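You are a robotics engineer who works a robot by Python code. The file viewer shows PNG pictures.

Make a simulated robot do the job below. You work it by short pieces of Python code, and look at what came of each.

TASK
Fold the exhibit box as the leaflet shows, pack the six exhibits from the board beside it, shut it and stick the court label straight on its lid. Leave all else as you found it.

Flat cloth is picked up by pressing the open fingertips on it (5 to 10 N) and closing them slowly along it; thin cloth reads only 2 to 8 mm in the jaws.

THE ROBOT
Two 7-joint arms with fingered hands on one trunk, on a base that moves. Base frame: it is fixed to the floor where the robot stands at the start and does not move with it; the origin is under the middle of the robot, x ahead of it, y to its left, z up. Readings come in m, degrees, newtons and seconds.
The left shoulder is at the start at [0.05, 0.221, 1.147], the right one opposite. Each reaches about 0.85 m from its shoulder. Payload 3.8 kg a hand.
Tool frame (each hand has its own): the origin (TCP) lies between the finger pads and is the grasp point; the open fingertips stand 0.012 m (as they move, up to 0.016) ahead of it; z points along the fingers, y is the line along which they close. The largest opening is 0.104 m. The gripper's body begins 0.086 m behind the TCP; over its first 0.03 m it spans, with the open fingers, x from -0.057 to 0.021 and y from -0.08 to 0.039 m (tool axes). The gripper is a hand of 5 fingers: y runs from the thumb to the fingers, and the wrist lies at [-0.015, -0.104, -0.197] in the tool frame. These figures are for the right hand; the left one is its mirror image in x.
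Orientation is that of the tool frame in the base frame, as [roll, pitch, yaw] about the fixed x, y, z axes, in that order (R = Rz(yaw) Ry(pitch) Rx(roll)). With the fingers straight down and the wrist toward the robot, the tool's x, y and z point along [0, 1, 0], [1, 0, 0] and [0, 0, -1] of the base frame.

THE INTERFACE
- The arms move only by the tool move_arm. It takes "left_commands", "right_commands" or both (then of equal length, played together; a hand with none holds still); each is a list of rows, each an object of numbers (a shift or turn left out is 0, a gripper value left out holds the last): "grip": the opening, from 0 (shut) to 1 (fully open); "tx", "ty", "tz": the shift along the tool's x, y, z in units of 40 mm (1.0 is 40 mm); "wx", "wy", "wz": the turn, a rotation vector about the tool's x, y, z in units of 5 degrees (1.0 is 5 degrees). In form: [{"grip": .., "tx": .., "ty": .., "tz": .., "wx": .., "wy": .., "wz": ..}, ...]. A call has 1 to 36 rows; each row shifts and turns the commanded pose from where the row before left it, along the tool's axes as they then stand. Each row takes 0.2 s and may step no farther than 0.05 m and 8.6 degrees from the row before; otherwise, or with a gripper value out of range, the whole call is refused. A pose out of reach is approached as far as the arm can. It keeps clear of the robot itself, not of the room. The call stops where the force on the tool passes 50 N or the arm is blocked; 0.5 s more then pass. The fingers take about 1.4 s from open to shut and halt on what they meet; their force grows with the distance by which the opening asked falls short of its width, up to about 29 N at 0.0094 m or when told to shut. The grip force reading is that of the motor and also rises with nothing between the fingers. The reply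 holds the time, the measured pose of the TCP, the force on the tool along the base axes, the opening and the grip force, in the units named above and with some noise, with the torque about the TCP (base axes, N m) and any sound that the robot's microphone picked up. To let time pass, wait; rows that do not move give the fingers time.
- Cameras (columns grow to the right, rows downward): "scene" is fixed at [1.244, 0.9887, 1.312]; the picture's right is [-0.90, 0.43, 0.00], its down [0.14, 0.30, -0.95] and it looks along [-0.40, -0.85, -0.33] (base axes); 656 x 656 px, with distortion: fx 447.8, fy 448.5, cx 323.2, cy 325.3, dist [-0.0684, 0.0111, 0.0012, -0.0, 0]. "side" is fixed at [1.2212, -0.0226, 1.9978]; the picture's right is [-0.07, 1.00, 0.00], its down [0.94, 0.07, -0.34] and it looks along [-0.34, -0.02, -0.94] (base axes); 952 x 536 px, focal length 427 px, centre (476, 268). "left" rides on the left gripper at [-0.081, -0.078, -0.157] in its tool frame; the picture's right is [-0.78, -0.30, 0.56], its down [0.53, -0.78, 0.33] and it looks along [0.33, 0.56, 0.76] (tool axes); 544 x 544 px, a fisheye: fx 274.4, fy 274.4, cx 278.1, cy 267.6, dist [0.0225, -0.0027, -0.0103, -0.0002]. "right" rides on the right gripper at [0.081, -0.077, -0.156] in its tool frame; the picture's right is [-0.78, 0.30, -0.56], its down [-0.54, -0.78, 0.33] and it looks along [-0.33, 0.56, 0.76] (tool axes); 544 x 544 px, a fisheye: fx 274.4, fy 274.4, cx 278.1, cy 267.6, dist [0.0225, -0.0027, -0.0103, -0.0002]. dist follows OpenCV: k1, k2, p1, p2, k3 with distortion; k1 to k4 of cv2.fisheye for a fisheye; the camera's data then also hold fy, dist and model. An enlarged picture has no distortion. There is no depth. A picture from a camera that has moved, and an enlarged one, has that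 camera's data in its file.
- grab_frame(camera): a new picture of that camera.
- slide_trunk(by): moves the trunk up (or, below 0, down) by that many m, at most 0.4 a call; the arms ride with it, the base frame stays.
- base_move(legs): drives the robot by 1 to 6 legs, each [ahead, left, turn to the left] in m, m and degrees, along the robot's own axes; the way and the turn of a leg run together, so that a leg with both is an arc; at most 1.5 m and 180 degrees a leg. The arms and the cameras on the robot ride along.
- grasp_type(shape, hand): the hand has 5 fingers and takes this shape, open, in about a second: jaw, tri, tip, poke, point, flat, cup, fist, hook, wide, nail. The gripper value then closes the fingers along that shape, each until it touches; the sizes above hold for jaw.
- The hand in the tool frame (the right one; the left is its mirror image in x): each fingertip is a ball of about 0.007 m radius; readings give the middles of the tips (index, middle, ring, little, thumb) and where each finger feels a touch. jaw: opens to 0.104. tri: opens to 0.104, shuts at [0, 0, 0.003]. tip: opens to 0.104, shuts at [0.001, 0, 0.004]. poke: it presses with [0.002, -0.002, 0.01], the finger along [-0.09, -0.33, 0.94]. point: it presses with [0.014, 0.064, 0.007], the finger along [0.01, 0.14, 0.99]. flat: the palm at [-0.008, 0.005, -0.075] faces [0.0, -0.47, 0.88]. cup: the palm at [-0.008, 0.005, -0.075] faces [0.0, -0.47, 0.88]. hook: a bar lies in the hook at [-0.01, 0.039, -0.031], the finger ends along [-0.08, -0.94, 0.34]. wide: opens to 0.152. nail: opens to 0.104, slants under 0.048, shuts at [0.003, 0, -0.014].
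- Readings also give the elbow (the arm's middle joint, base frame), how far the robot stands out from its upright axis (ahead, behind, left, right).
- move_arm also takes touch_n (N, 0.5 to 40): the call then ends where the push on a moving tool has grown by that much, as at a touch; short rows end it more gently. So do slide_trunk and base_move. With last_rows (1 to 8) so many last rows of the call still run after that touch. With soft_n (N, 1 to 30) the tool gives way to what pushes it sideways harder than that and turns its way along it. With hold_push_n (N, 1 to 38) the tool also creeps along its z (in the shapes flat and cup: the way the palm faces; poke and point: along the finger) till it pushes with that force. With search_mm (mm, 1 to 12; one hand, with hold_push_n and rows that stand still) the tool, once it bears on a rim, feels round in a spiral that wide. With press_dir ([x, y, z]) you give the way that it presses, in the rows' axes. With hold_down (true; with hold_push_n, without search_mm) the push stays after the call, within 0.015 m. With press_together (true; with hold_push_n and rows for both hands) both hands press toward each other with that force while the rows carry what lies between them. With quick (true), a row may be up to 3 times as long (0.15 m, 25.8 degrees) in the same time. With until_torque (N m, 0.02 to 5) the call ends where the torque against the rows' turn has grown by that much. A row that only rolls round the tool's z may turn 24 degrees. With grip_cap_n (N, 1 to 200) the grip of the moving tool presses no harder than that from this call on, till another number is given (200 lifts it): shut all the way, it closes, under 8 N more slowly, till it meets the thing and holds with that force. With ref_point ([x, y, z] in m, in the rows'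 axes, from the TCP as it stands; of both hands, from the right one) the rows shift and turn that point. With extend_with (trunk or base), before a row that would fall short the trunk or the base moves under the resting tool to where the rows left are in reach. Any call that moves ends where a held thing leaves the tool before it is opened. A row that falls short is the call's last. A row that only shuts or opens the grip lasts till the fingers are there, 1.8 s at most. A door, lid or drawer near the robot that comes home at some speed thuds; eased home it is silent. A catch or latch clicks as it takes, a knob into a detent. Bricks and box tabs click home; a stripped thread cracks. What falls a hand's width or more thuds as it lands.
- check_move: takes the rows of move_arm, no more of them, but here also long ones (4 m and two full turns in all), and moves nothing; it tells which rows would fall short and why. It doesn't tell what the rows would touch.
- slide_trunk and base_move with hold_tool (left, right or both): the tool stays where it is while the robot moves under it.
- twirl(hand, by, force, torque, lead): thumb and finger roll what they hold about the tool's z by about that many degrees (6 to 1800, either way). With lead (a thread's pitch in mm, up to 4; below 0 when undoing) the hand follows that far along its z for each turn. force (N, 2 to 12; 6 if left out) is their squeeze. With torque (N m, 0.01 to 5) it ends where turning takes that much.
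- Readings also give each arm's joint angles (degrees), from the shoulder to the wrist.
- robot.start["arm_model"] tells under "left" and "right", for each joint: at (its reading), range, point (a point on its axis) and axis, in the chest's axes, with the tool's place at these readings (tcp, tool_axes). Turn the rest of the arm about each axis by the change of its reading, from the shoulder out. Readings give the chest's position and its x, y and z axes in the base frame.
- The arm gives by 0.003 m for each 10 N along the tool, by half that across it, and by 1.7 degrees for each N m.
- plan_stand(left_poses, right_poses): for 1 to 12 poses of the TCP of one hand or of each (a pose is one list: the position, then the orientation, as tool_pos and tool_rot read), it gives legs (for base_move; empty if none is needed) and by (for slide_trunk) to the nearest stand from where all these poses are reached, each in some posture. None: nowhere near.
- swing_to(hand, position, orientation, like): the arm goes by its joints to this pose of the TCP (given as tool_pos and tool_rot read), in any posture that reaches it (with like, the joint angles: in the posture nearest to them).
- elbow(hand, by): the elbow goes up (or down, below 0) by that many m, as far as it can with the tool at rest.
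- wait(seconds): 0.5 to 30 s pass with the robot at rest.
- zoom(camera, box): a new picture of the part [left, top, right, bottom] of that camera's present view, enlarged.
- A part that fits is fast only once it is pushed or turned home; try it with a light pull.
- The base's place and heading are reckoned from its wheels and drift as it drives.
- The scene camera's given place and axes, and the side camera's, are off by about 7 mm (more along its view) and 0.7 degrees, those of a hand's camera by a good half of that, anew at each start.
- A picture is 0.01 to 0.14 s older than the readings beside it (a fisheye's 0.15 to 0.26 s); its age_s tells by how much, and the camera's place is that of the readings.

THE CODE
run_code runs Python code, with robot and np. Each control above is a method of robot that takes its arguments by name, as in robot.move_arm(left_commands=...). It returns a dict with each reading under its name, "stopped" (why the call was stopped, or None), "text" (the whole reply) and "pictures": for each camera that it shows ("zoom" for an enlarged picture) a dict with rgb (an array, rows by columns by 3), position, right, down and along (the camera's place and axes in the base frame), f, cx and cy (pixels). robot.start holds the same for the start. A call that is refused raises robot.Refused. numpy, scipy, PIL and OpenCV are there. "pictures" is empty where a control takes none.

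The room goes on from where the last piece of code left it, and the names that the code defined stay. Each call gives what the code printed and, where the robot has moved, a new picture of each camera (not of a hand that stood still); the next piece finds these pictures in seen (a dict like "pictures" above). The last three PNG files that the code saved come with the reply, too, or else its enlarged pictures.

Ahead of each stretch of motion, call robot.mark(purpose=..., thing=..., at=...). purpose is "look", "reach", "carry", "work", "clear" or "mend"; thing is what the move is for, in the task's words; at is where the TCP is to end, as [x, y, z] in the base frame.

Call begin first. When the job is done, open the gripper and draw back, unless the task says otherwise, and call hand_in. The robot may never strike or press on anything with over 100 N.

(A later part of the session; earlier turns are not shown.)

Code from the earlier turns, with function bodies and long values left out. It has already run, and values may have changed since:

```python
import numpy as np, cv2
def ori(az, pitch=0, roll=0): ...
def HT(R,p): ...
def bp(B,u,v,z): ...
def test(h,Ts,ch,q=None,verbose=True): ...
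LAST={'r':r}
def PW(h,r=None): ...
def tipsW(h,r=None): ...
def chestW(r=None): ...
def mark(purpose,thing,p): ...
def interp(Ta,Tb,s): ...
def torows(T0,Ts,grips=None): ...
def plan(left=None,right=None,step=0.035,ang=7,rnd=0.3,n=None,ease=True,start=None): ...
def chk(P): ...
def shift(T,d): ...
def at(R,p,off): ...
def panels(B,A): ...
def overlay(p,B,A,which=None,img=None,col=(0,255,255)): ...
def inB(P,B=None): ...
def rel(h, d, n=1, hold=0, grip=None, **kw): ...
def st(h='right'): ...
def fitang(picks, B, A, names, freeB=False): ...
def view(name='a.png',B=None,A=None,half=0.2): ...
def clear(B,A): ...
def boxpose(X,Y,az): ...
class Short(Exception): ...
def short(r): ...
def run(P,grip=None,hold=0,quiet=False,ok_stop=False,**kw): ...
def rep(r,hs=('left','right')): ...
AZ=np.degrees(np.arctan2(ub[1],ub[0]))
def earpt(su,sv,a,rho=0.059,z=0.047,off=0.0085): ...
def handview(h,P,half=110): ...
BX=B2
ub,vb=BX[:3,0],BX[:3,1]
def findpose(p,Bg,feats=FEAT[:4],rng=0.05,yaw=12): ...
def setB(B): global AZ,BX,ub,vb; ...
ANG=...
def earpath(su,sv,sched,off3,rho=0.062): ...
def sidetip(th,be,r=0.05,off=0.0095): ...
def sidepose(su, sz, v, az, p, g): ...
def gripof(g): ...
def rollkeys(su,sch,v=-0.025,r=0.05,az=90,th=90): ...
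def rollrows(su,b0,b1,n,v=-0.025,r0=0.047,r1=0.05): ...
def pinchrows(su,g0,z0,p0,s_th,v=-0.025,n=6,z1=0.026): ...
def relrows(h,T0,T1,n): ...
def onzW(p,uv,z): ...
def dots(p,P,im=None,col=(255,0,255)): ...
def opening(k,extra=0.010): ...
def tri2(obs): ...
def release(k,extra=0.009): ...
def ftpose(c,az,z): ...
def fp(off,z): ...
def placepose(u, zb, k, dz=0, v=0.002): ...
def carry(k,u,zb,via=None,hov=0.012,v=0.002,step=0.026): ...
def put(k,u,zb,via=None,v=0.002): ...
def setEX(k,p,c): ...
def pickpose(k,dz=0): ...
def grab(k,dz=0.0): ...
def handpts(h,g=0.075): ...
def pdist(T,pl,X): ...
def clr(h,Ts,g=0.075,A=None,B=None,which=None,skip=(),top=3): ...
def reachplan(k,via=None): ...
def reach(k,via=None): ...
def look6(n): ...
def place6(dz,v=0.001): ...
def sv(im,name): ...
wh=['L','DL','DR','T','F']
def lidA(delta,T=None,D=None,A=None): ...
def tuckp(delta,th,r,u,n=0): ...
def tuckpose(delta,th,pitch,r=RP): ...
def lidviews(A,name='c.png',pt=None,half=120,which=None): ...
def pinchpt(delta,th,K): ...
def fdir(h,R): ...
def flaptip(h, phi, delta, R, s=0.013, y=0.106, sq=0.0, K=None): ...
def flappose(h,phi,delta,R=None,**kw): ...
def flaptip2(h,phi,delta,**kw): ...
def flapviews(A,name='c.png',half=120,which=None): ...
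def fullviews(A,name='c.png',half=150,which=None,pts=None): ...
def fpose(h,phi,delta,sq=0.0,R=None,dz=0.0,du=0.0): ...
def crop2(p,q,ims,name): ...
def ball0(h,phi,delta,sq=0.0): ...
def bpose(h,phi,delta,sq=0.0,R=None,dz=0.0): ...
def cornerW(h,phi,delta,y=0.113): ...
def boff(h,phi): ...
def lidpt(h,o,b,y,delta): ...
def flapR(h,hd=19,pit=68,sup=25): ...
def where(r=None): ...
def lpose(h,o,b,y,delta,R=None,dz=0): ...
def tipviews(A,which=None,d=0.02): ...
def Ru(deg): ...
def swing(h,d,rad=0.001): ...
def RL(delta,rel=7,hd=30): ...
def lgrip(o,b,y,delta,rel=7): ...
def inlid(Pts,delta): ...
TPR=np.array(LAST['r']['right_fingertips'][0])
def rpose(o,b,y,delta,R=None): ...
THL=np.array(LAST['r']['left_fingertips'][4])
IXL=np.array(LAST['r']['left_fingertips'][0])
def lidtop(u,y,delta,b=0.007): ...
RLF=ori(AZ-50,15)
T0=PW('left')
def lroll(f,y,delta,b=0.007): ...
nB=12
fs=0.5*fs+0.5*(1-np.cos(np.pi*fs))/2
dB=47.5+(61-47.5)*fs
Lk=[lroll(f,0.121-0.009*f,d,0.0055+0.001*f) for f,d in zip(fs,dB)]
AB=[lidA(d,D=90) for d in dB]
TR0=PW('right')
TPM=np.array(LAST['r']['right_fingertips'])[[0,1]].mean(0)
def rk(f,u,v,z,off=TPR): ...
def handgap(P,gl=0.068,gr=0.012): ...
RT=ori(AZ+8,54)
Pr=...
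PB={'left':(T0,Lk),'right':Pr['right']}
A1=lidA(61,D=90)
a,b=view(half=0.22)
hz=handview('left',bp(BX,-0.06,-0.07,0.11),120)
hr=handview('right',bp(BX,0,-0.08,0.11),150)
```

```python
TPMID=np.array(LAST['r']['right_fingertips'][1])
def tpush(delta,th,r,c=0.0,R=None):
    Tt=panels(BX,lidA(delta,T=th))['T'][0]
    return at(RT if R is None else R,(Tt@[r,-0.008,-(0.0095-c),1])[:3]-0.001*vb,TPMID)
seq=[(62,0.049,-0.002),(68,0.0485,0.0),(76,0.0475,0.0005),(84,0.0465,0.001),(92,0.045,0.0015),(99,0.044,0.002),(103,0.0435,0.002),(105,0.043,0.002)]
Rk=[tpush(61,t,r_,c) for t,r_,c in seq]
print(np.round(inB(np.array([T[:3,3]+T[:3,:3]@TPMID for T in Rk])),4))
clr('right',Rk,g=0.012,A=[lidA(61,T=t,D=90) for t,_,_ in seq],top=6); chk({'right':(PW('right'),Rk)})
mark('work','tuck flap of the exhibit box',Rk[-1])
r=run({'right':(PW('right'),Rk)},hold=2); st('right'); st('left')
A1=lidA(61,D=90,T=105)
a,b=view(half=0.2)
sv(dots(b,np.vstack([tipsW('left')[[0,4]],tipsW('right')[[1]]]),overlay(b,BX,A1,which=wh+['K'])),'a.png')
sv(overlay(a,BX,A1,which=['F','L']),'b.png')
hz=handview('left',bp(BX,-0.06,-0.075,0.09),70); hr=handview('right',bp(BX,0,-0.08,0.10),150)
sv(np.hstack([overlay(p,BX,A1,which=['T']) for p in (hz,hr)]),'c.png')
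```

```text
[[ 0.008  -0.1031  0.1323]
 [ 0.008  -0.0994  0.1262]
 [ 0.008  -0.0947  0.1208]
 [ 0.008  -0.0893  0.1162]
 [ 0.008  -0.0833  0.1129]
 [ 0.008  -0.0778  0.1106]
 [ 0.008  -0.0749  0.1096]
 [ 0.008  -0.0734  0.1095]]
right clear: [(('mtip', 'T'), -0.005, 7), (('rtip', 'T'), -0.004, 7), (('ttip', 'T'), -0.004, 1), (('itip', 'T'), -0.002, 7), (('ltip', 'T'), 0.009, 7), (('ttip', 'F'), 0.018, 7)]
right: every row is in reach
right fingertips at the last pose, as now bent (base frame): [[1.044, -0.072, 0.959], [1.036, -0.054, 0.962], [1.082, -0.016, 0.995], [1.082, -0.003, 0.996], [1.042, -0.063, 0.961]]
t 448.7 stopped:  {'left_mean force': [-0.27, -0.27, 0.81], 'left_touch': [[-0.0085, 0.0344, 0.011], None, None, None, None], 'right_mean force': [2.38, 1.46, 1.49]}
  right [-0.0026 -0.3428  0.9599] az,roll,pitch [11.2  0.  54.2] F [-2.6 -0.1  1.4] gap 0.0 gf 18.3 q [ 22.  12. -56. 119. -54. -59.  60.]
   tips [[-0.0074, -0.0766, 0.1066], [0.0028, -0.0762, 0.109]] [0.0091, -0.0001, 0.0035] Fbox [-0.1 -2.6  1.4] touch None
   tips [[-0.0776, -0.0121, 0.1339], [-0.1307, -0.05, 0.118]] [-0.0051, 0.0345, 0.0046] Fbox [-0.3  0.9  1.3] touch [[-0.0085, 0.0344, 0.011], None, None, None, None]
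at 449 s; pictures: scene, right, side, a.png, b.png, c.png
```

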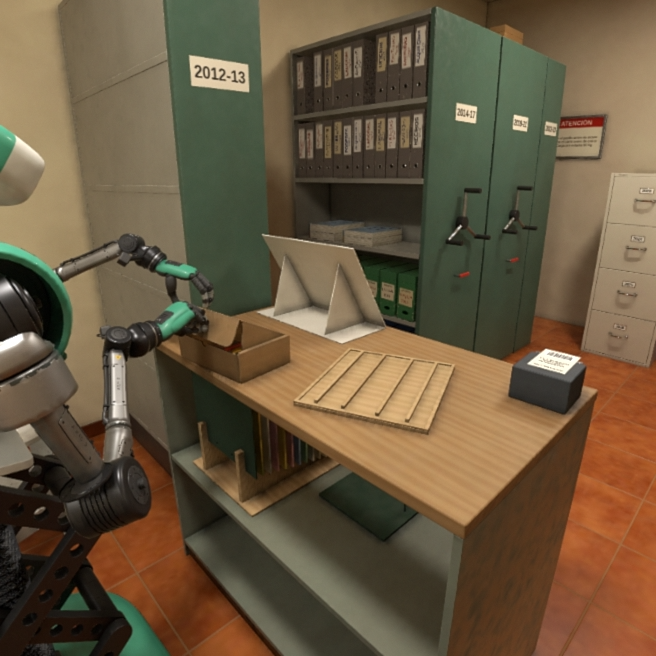

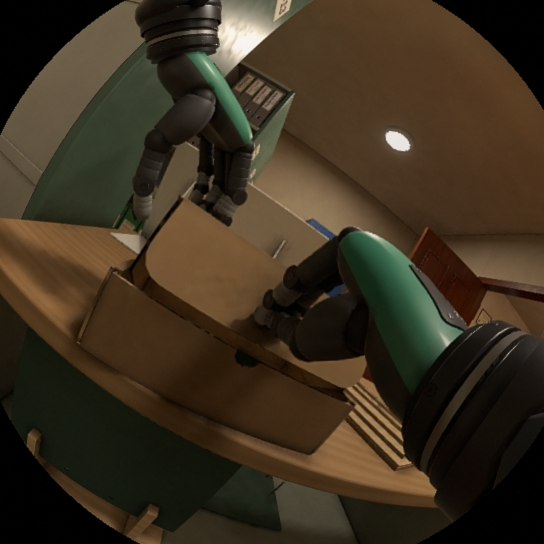

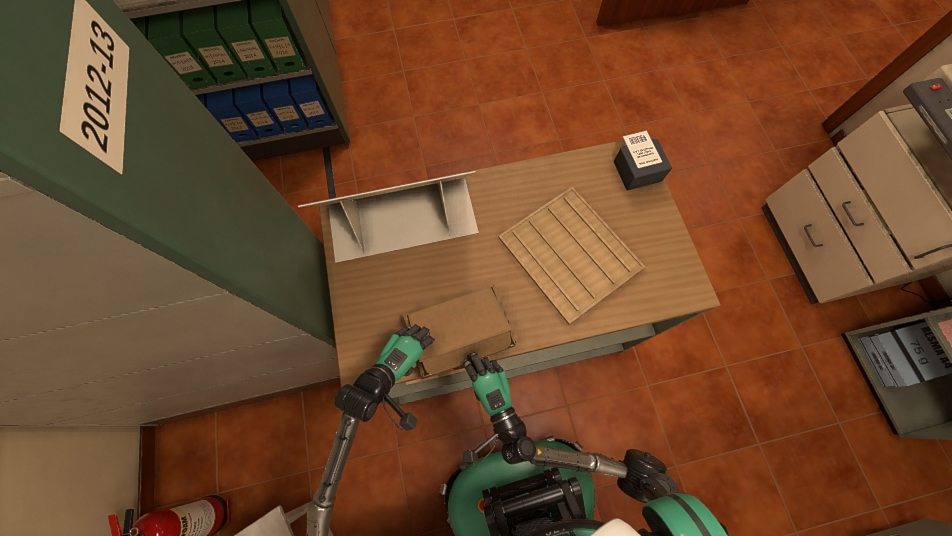

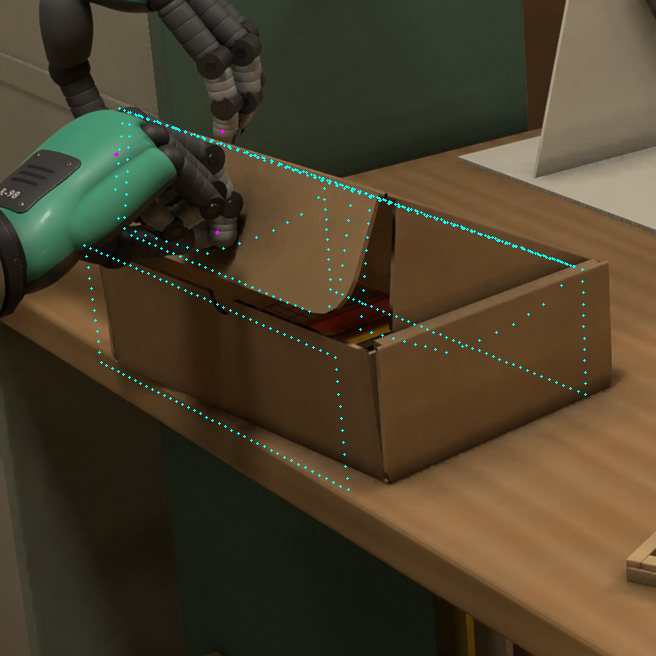

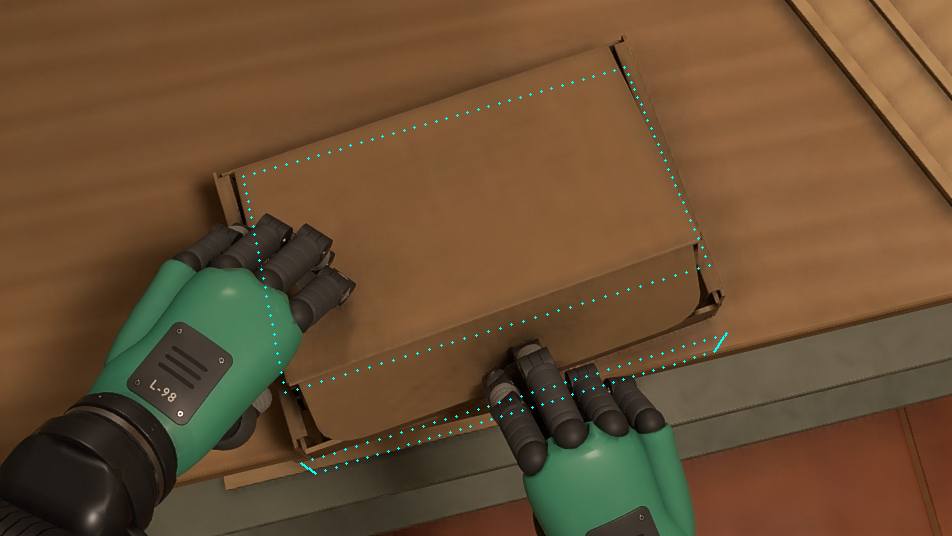

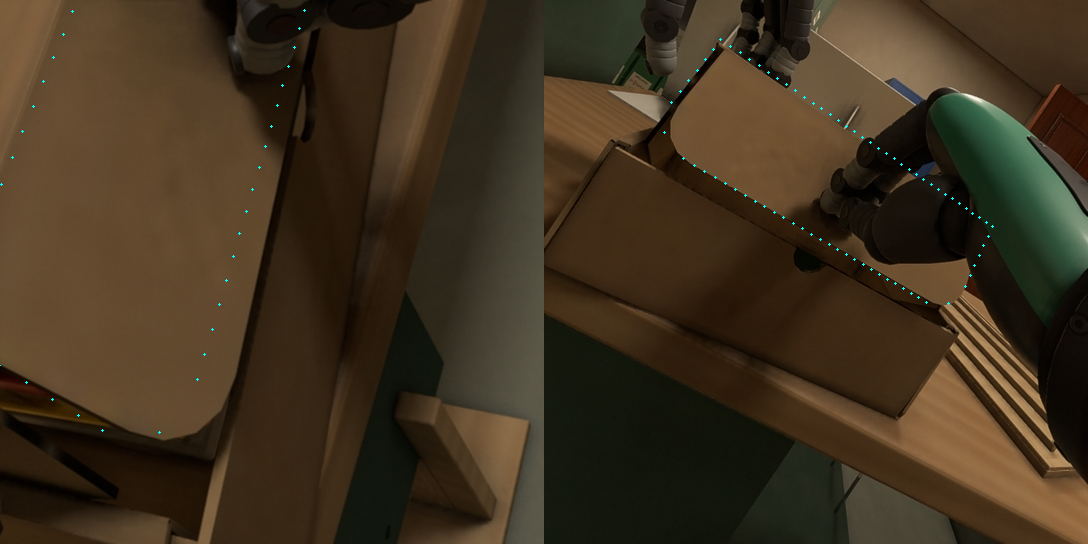

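```python
picks=[(a,'SR',(0.074,-0.0808,-0.0015),(216,174)),(a,'SL',(0.074,0.0808,-0.0015),(624,37)),(a,'F',(0.0728,0.121),(721,301)),(a,'F',(0.0728,-0.121),(305,452)),(a,'L',(0.1555,-0.1135),(700,243)),(a,'L',(0.1555,0.1135),(292,390)),
(b,'B',(0.125,-0.082,-0.002),(386,481)),(b,'B',(0.125,0.082,-0.002),(611,386)),(b,'F',(0.0728,0.121),(371,351)),(b,'L',(0.1555,-0.1135),(385,197)),(b,'T',(0.067,-0.086),(318,313)),
(hr,'F',(0.0728,-0.121),(613-544,144)),(hr,'F',(0.0728,0.121),(956-544,333)),(hr,'B',(0.125,-0.082,-0.002),(902-544,417)),(hr,'L',(0.1555,0.1135),(722-544,46)),(hz,'T',(0.067,0.086),(222,411)),(hz,'T',(0.045,0.108),(125,428))]
A2,B2=fitang(picks,BX,dict(A1,T=92),['L','T','F'],freeB=True)
print('delta',A2['K']+A2['L']-90)
setB(B2); ANG.update(A2); print(BX[:3,3],AZ); HG=panels(BX,ANG)['L'][0][:3,3].copy()
st('left'); st('right')
Pn=panels(BX,ANG); print('tuck tip',np.round(inB((Pn['T'][0]@[0.067,0,0,1])[:3]),4),'wall top',np.round(inB((Pn['F'][0]@[0.0728,0,0,1])[:3]),4))
Tt=Pn['T'][0]; print('right tips in tuck frame',np.round((tipsW('right')[[0,1,4]]-Tt[:3,3])@Tt[:3,:3],4))
sv(overlay(b,BX,ANG,which=['T','F','L']),'a.png')
sv(np.hstack([overlay(p,BX,ANG,which=['T','F']) for p in (hz,hr)]),'c.png')
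```

```text
{'L': 64.5, 'T': 94.2, 'F': 88.5} res mm [2.8 1.6 0.2 0.7 2.6 2.6 2.9 0.2 2.  1.1 2.1 1.2 1.6 6.  6.3 8.1 0.3] [-1.08 12.31  2.94]
delta 63.519991291827694
[ 0.08754414 -0.33434619  0.85120831] 6.391242627290088
   tips [[-0.0777, -0.0205, 0.1339], [-0.1326, -0.0556, 0.118]] [-0.0051, 0.0345, 0.0046] Fbox [-0.3  1.   1.3] touch [[-0.0085, 0.0344, 0.011], None, None, None, None]
   tips [[-0.0109, -0.0885, 0.1066], [-0.0007, -0.0886, 0.109]] [0.0091, -0.0001, 0.0035] Fbox [-0.2 -2.6  1.4] touch None
tuck tip [[-0.     -0.0833  0.0813]] wall top [[-0.     -0.0819  0.0728]]
right tips in tuck frame [[ 0.0456  0.0109 -0.0144]
 [ 0.0417 -0.0074 -0.0142]
 [ 0.0434  0.0007 -0.0154]]
at 449 s; pictures: a.png, c.png
```

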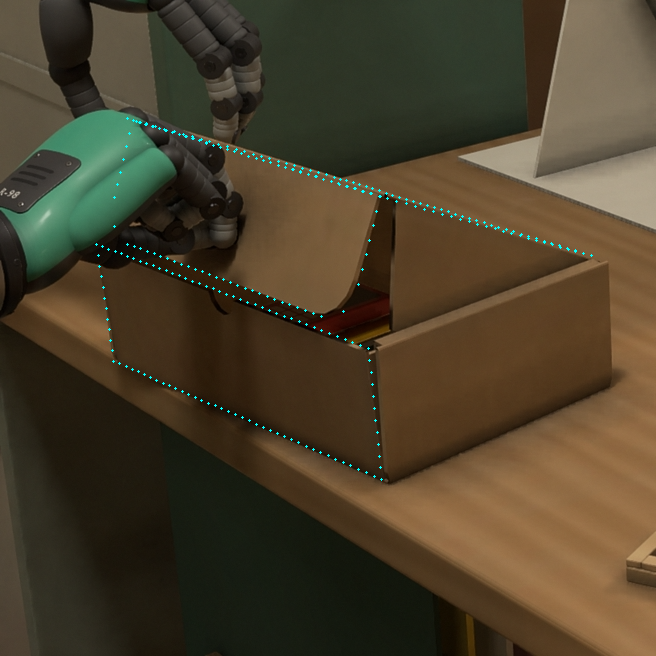

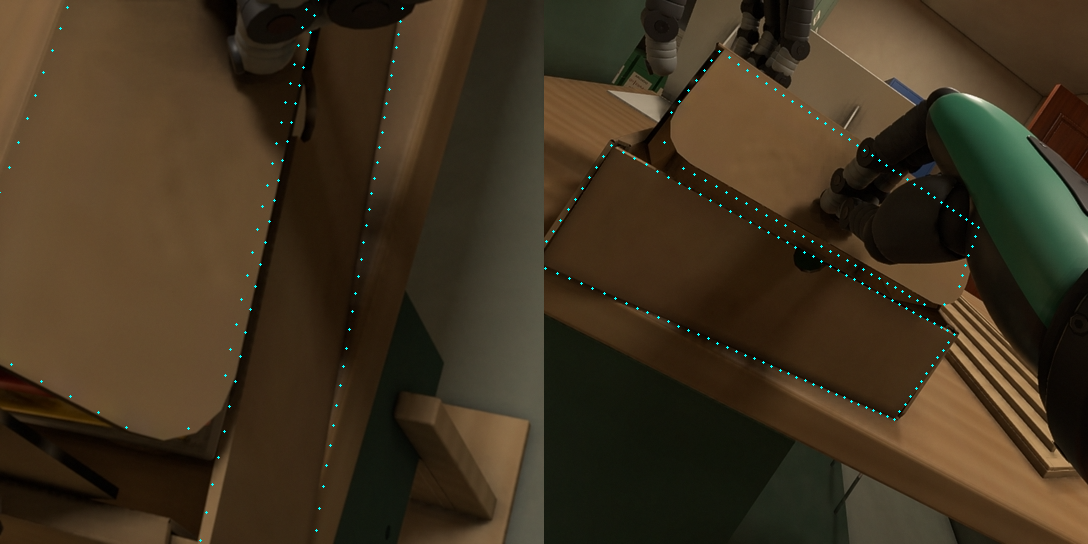

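```python
ANG.update(T=89)
T0=PW('left'); RH=ori(AZ-50,5); CL=np.array([-0.005,0.0,0.004])
def hold_at(u,y,delta,b): return at(RH,lidtop(u,y,delta,b),CL)
HP=shift(hold_at(0.0,0.026,62,0.0095),[0,0,0.006])
K1=shift(HT(interp(T0,HP,0.6)[:3,:3],T0[:3,3]),[0,0,0.036]+0.008*vb)
K2=shift(HP,[0,0,0.05]-0.025*ub-0.012*vb)
Tr0=PW('right'); nT=panels(BX,ANG)['T'][0][:3,2]
Pl=plan(left=[K1,K2,HP],step=0.025); n=len(Pl['left'][1]); print(n)
Rk=[shift(Tr0,-nT*0.007*min(1,(i+1)/2)) for i in range(n)]
gl=np.interp(np.arange(n),[1,n-3],[0.068,0.015])
for i in range(n): clr('left',[Pl['left'][1][i]],g=gl[i],A=lidA(62,T=82,D=90),top=2)
PH={'left':Pl['left'],'right':(Tr0,Rk)}; chk(PH)
```

```text
10
left clear: [(('itip', 'L'), 0.007, 0), (('ttip', 'DR'), 0.01, 0)]
left clear: [(('ttip', 'L'), 0.003, 0), (('ttip', 'DR'), 0.003, 0)]
left clear: [(('ttip', 'L'), 0.009, 0), (('ttip', 'DR'), 0.01, 0)]
left clear: [(('ttip', 'L'), 0.019, 0), (('ttip', 'DR'), 0.027, 0)]
left clear: [(('ttip', 'L'), 0.026, 0), (('itip', 'L'), 0.04, 0)]
left clear: [(('ttip', 'L'), 0.029, 0), (('itip', 'L'), 0.04, 0)]
left clear: [(('ttip', 'L'), 0.028, 0), (('itip', 'L'), 0.036, 0)]
left clear: [(('ttip', 'L'), 0.02, 0), (('itip', 'L'), 0.024, 0)]
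left clear: [(('ttip', 'L'), 0.009, 0), (('itip', 'L'), 0.014, 0)]
left clear: [(('ttip', 'L'), 0.004, 0), (('itip', 'L'), 0.008, 0)]
left: every row is in reach
left fingertips at the last pose, as now bent (base frame): [[0.869, -0.095, 0.955], [0.862, -0.11, 0.955], [0.853, -0.125, 0.958], [0.845, -0.136, 0.971], [0.924, -0.134, 0.95]]
right: every row is in reach
right fingertips at the last pose, as now bent (base frame): [[1.05, -0.069, 0.962], [1.042, -0.052, 0.965], [1.088, -0.014, 0.998], [1.088, -0.001, 1.0], [1.047, -0.06, 0.964]]
at 449 s; pictures: scene, side
```

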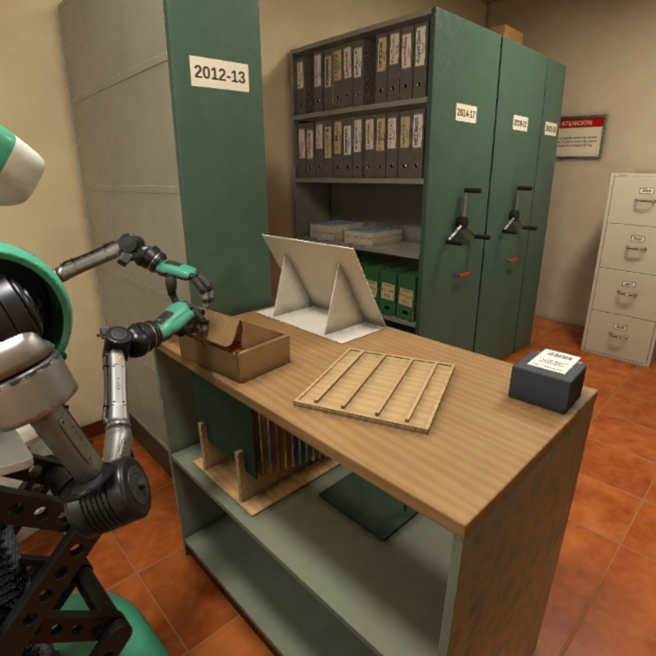

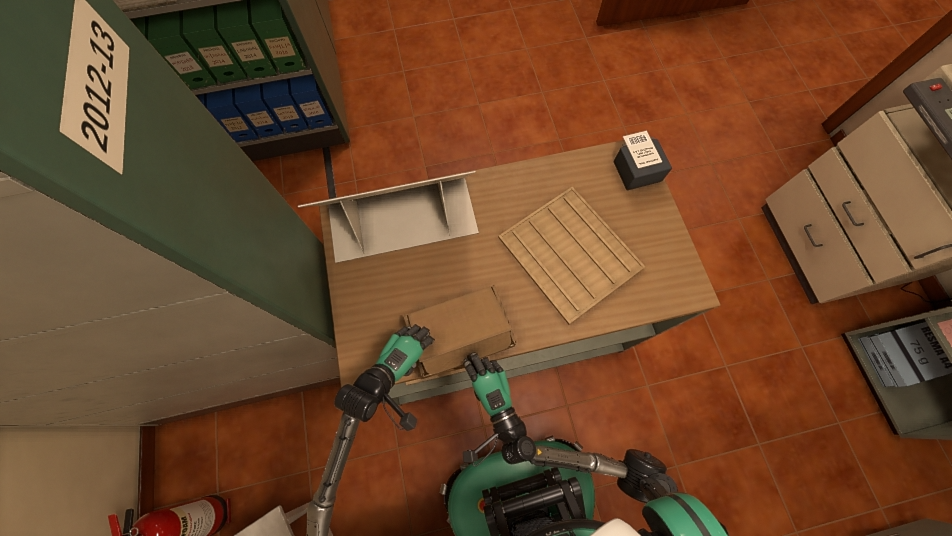

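```python
K1=shift(HT(interp(T0,HP,0.6)[:3,:3],T0[:3,3]),[0,0,0.04]+0.004*vb-0.008*ub)
Pl=plan(left=[K1,K2,HP],step=0.025); n=len(Pl['left'][1])
Rk=[shift(Tr0,-nT*0.007*min(1,(i+1)/2)) for i in range(n)]
mark('reach','lid of the exhibit box, to steady the box',HP)
r=run({'left':Pl['left'],'right':(Tr0,Rk)},grip={'left':[None,None,0.0]+[None]*(n-3)}); st('left'); st('right')
print('left tips (u,b,y)',inlid(tipsW('left'),62))
r=rel('left',[0,0,-0.012],n=4,touch_n=3); st('left')
print('left tips (u,b,y)',inlid(tipsW('left'),62))
A1=lidA(62,D=90,T=82)
a,b=view(half=0.2)
sv(dots(b,np.vstack([tipsW('left')[[0,4]],tipsW('right')[[1]]]),overlay(b,BX,A1,which=['T','F','L'])),'a.png')
sv(overlay(a,BX,A1,which=['F','L']),'b.png')
```

```text
t 451.4 stopped:  {}
  left [ 0.1543 -0.3244  0.9555] az,roll,pitch [-43.7   0.    4.9] F [ 0.2 -0.9  0.5] gap 0.0 gf 2.1 q [ 72.  26. -49.  73.  67. -68. -13.]
  right [-0.0089 -0.3439  0.9653] az,roll,pitch [11.2  0.  54.2] F [-1.5  0.7  1.3] gap 0.0 gf 18.2 q [ 22.  12. -57. 120. -54. -60.  60.]
   tips [[0.0038, 0.0656, 0.1004], [-0.0087, 0.0622, 0.1006]] [-0.0054, 0.0033, 0.0042] Fbox [0.9 0.1 0.5] touch None
   tips [[-0.0107, -0.0951, 0.1134], [-0.0, -0.0962, 0.1145]] [0.0093, 0.001, 0.0025] Fbox [-0.8 -1.4  1.3] touch None
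left tips (u,b,y) [[ 0.0038  0.0159  0.0262]
 [-0.0062  0.0223  0.0149]
 [-0.0172  0.0314  0.0059]
 [-0.0255  0.0485  0.0006]
 [-0.0087  0.0145  0.0293]]
t 453.0 stopped: stopped in row 4 (left hand): the force on the tool changed by as much as was asked; the c {}
  left [ 0.1534 -0.324   0.947 ] az,roll,pitch [-43.7  -0.1   4.9] F [-0.6  0.9 -0.4] gap 0.0 gf 28.8 q [ 71.  26. -49.  74.  67. -67. -13.]
   tips [[0.0053, 0.0643, 0.0914], [-0.0025, 0.067, 0.0948]] [-0.0071, 0.0045, 0.0048] Fbox [-0.9 -0.5 -0.4] touch None
left tips (u,b,y) [[ 0.0053  0.0074  0.0232]
 [-0.006   0.0135  0.0144]
 [-0.0177  0.0235  0.0026]
 [-0.0274  0.0401 -0.0028]
 [-0.0025  0.0117  0.0224]]
at 453 s; pictures: scene, right, left, side, a.png, b.png
```

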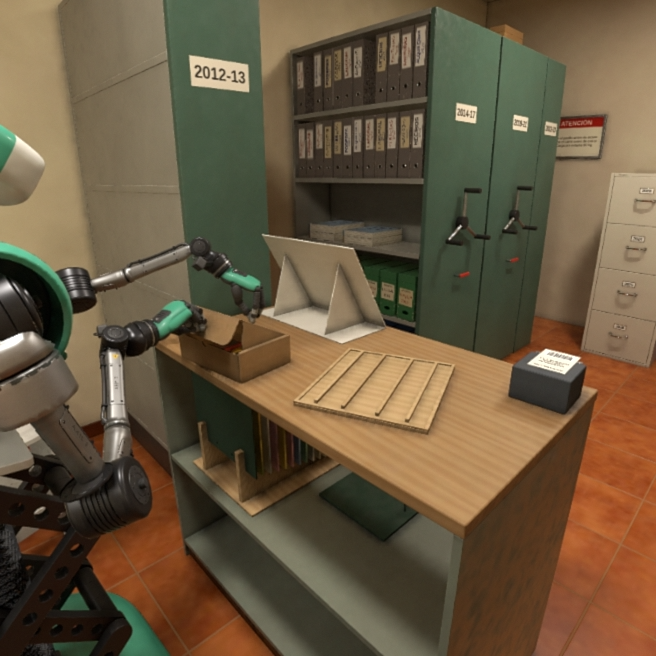

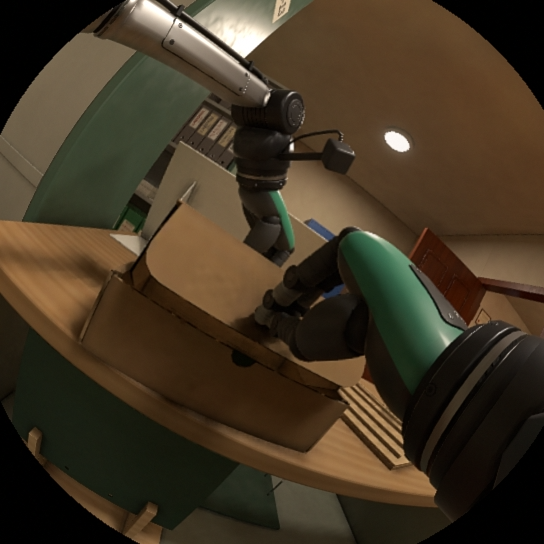

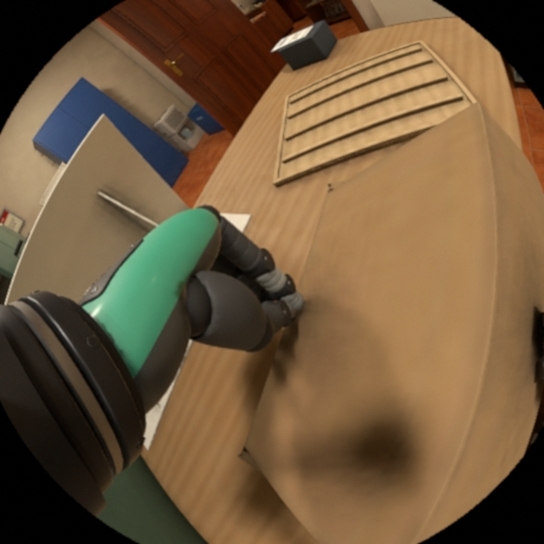

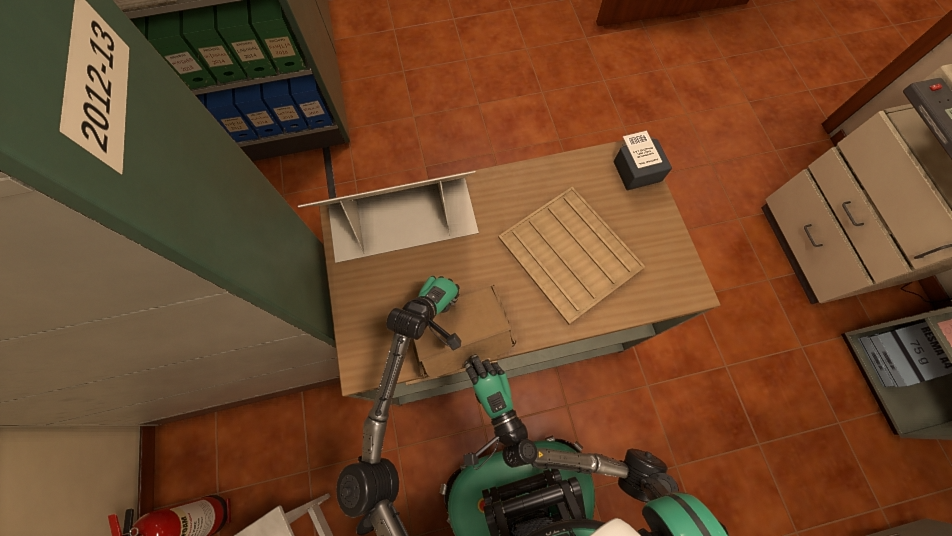

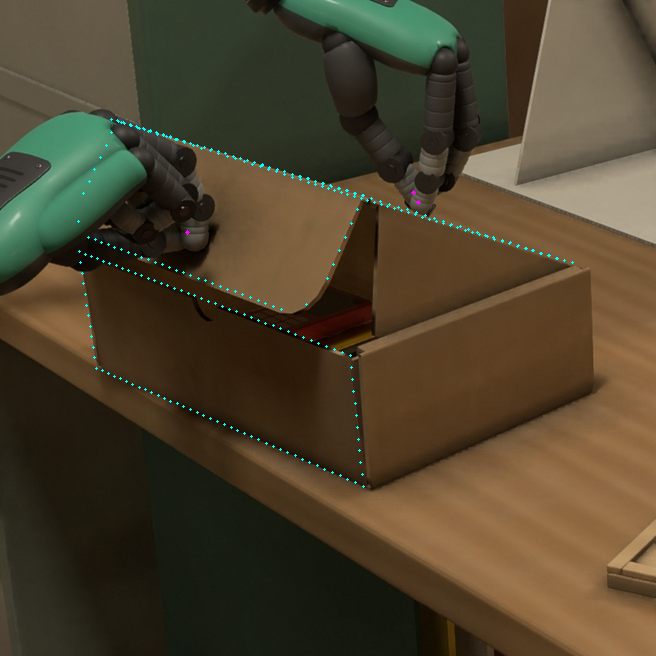

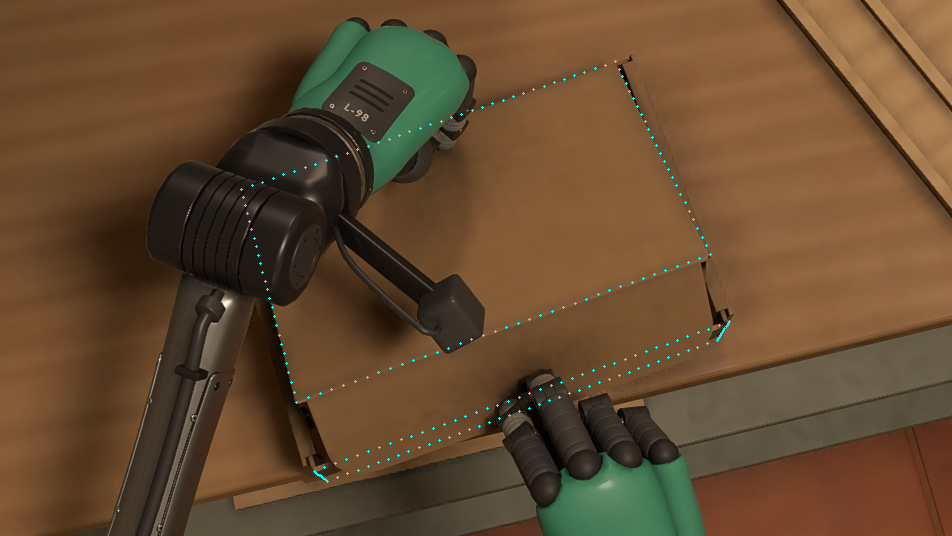

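```python
Tt=panels(BX,lidA(62.5,T=83))['T'][0]; x=(tipsW('right')[1]-Tt[:3,3])@Tt[:3,:3]; print('middle tip in tuck frame',np.round(x,4))
def tpt(delta,th,r,c=0): return (panels(BX,lidA(delta,T=th))['T'][0]@[r,x[1],x[2]+c,1])[:3]
seq=[(83,0,0),(83,0,0),(88,-0.0005,0.0004),(94,-0.001,0.0008),(100,-0.0016,0.0012),(104,-0.002,0.0014),(106,-0.0022,0.0015)]
Tr0=PW('right'); Tl0=PW('left')
Rk=[shift(Tr0,tpt(62.5,t,x[0]+dr,c)-tpt(62.5,83,x[0])) for t,dr,c in seq]
Lk=[shift(Tl0,[0,0,-z]) for z in (0.0025,0.0045,0.005,0.0055,0.0055,0.0055,0.0055)]
mark('work','tuck flap of the exhibit box',Rk[-1])
r=run({'left':(Tl0,Lk),'right':(Tr0,Rk)},hold=2); st('left'); st('right')
A1=lidA(62.5,D=90,T=106)
a,b=view(half=0.2)
sv(dots(b,np.vstack([tipsW('left')[[0,4]],tipsW('right')[[1]]]),overlay(b,BX,A1,which=['T','F','L'])),'a.png')
sv(overlay(a,BX,A1,which=['F','T']),'b.png')
hz=handview('right',bp(BX,-0.1,-0.08,0.08),50); hr=handview('right',bp(BX,0.07,-0.08,0.08),70)
sv(np.hstack([overlay(p,BX,A1,which=['T']) for p in (hz,hr)]),'c.png')
```

```text
middle tip in tuck frame [ 0.0458 -0.0078 -0.0133]
t 454.8 stopped:  {'left_mean force': [-2.03, -0.01, 4.85], 'right_mean force': [3.65, 0.65, 1.3]}
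  left [ 0.154  -0.3226  0.9451] az,roll,pitch [-43.6  -0.1   5.3] F [ 1.9 -1.4  4.9] gap 0.0 gf 28.6 q [ 71.  26. -49.  74.  67. -67. -14.]
  right [ 0.0065 -0.3423  0.9526] az,roll,pitch [11.2  0.  54.2] F [-3.3 -0.3  1.5] gap 0.0 gf 18.3 q [ 23.  12. -56. 117. -54. -58.  62.]
   tips [[0.0038, 0.0662, 0.089], [-0.003, 0.0684, 0.094]] [-0.0061, 0.005, 0.0054] Fbox [1.6 1.8 4.9] touch None
   tips [[-0.0102, -0.0808, 0.1003], [0.0001, -0.0807, 0.1018]] [0.009, -0.0001, 0.0018] Fbox [-0.  -3.3  1.5] touch None
at 455 s; pictures: scene, right, side, a.png, b.png, c.png
```

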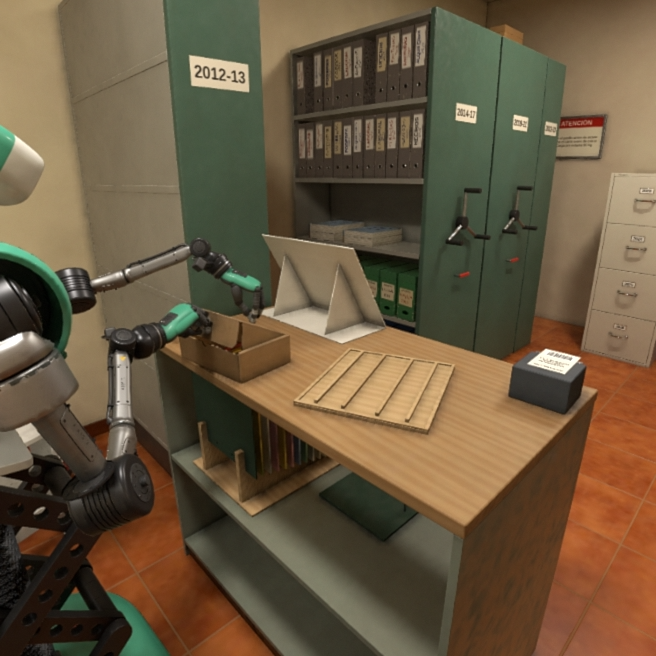

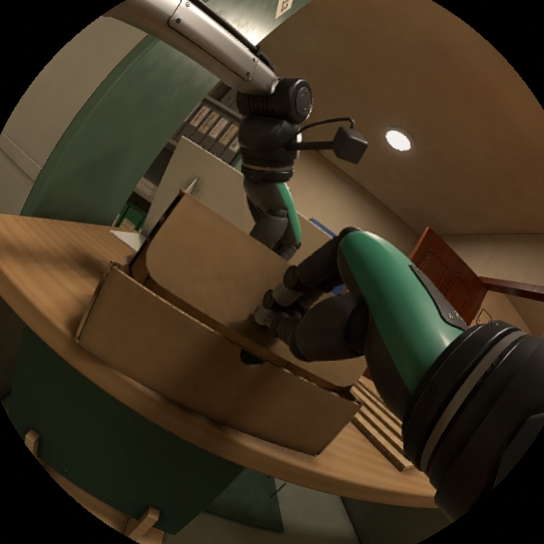

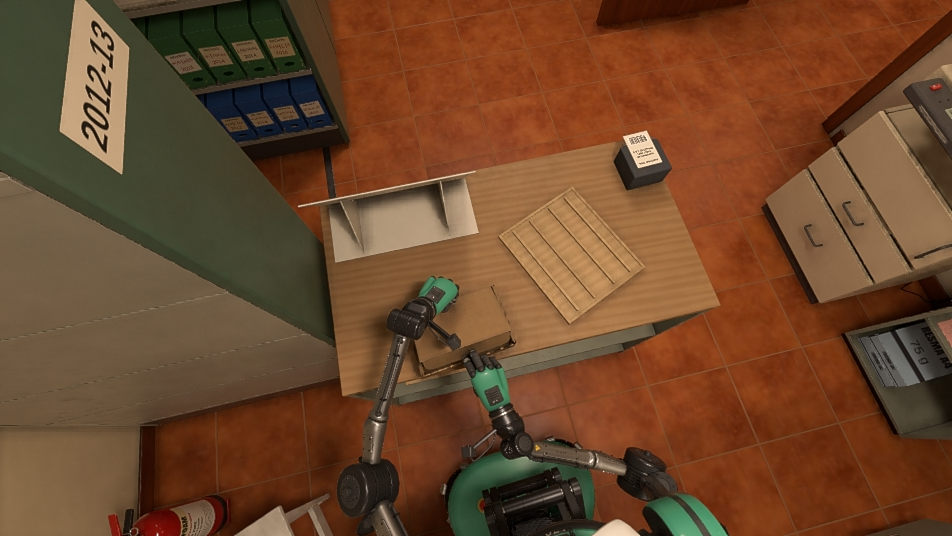

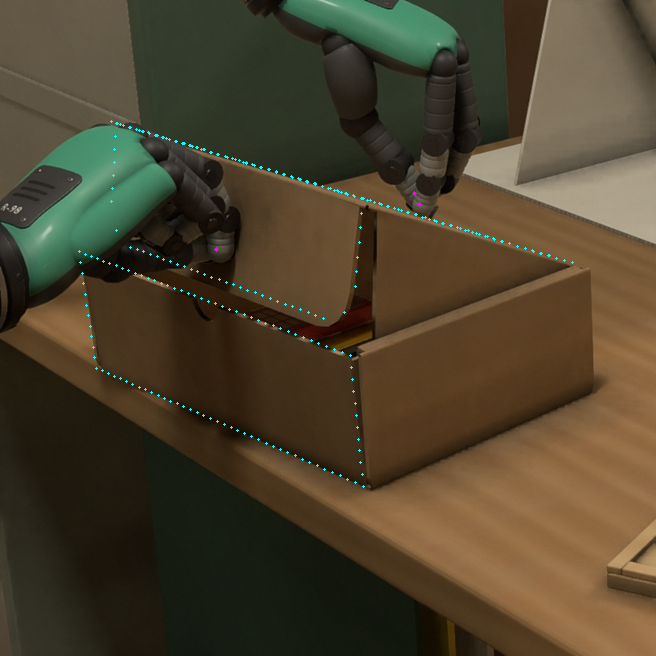

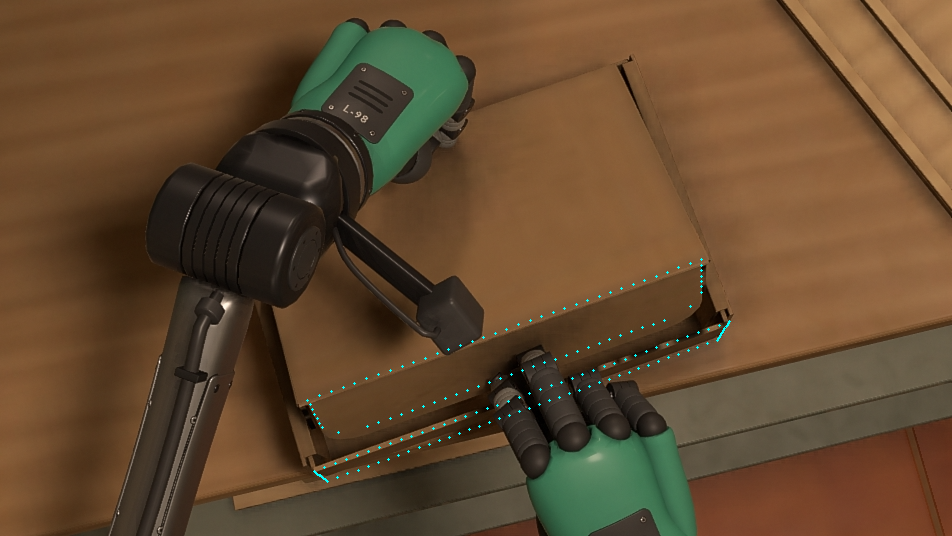

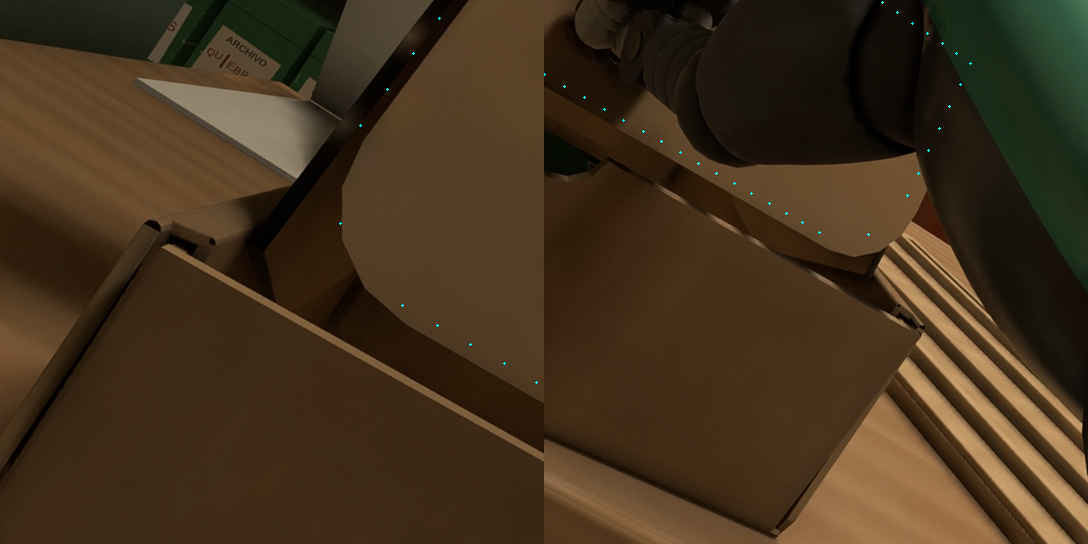

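```python
Tt=panels(BX,lidA(63.7,T=105))['T'][0]; x=(tipsW('right')[1]-Tt[:3,3])@Tt[:3,:3]; print('middle tip in tuck frame',np.round(x,4))
seq=[(64.7,104.7),(66.2,104),(67.8,103),(69.5,102)]
Tr0=PW('right'); Tl0=PW('left')
Rk=[shift(Tr0,tpt(d,t,x[0])-tpt(63.7,105,x[0])) for d,t in seq]
print(np.round(inB(np.array([T[:3,3]+T[:3,:3]@np.array(LAST['r']['right_fingertips'][0]) for T in Rk])),4))
Lk=[shift(Tl0,[0,0,-z]-0.15*z*vb) for z in (0.003,0.005,0.006,0.007)]
mark('work','lid of the exhibit box',Rk[-1])
r=run({'left':(Tl0,Lk),'right':(Tr0,Rk)},hold=2); st('left'); st('right')
A1=lidA(69.5,D=90,T=102)
a,b=view(half=0.2)
sv(dots(b,np.vstack([tipsW('left')[[0,4]],tipsW('right')[[1]]]),overlay(b,BX,A1,which=['T','F','L'])),'a.png')
sv(a['rgb'],'b.png')
hz=handview('right',bp(BX,-0.1,-0.08,0.08),50); hr=handview('right',bp(BX,0.07,-0.08,0.08),70)
sv(np.hstack([p['rgb'] for p in (hz,hr)]),'c.png')
```

```text
middle tip in tuck frame [ 0.0439 -0.0086 -0.0112]
[[-0.0102 -0.0814  0.0976]
 [-0.0102 -0.0826  0.0936]
 [-0.0102 -0.0838  0.0894]
 [-0.0102 -0.085   0.0849]]
t 456.1 stopped:  {'left_mean force': [-1.2, -1.45, 13.03], 'right_mean force': [2.59, 1.22, 0.46]}
  left [ 0.1529 -0.3242  0.9429] az,roll,pitch [-43.6  -0.2   5.7] F [ 0.3  0.9 13.5] gap 0.0 gf 29.0 q [ 70.  26. -48.  74.  67. -66. -14.]
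  right [ 0.0015 -0.3433  0.9387] az,roll,pitch [11.2 -0.1 54.2] F [-2.8  0.9  0.4] gap 0.0 gf 18.3 q [ 21.  12. -57. 116. -57. -57.  64.]
   tips [[0.004, 0.0641, 0.0884], [-0.0016, 0.0671, 0.0919]] [-0.0059, 0.0037, 0.0037] Fbox [-0.8  0.4 13.5] touch None
   tips [[-0.0097, -0.0858, 0.0863], [0.0006, -0.0858, 0.0879]] [0.009, -0.0001, 0.0018] Fbox [-1.2 -2.7  0.4] touch None
at 456 s; pictures: scene, right, side, a.png, b.png, c.png
```

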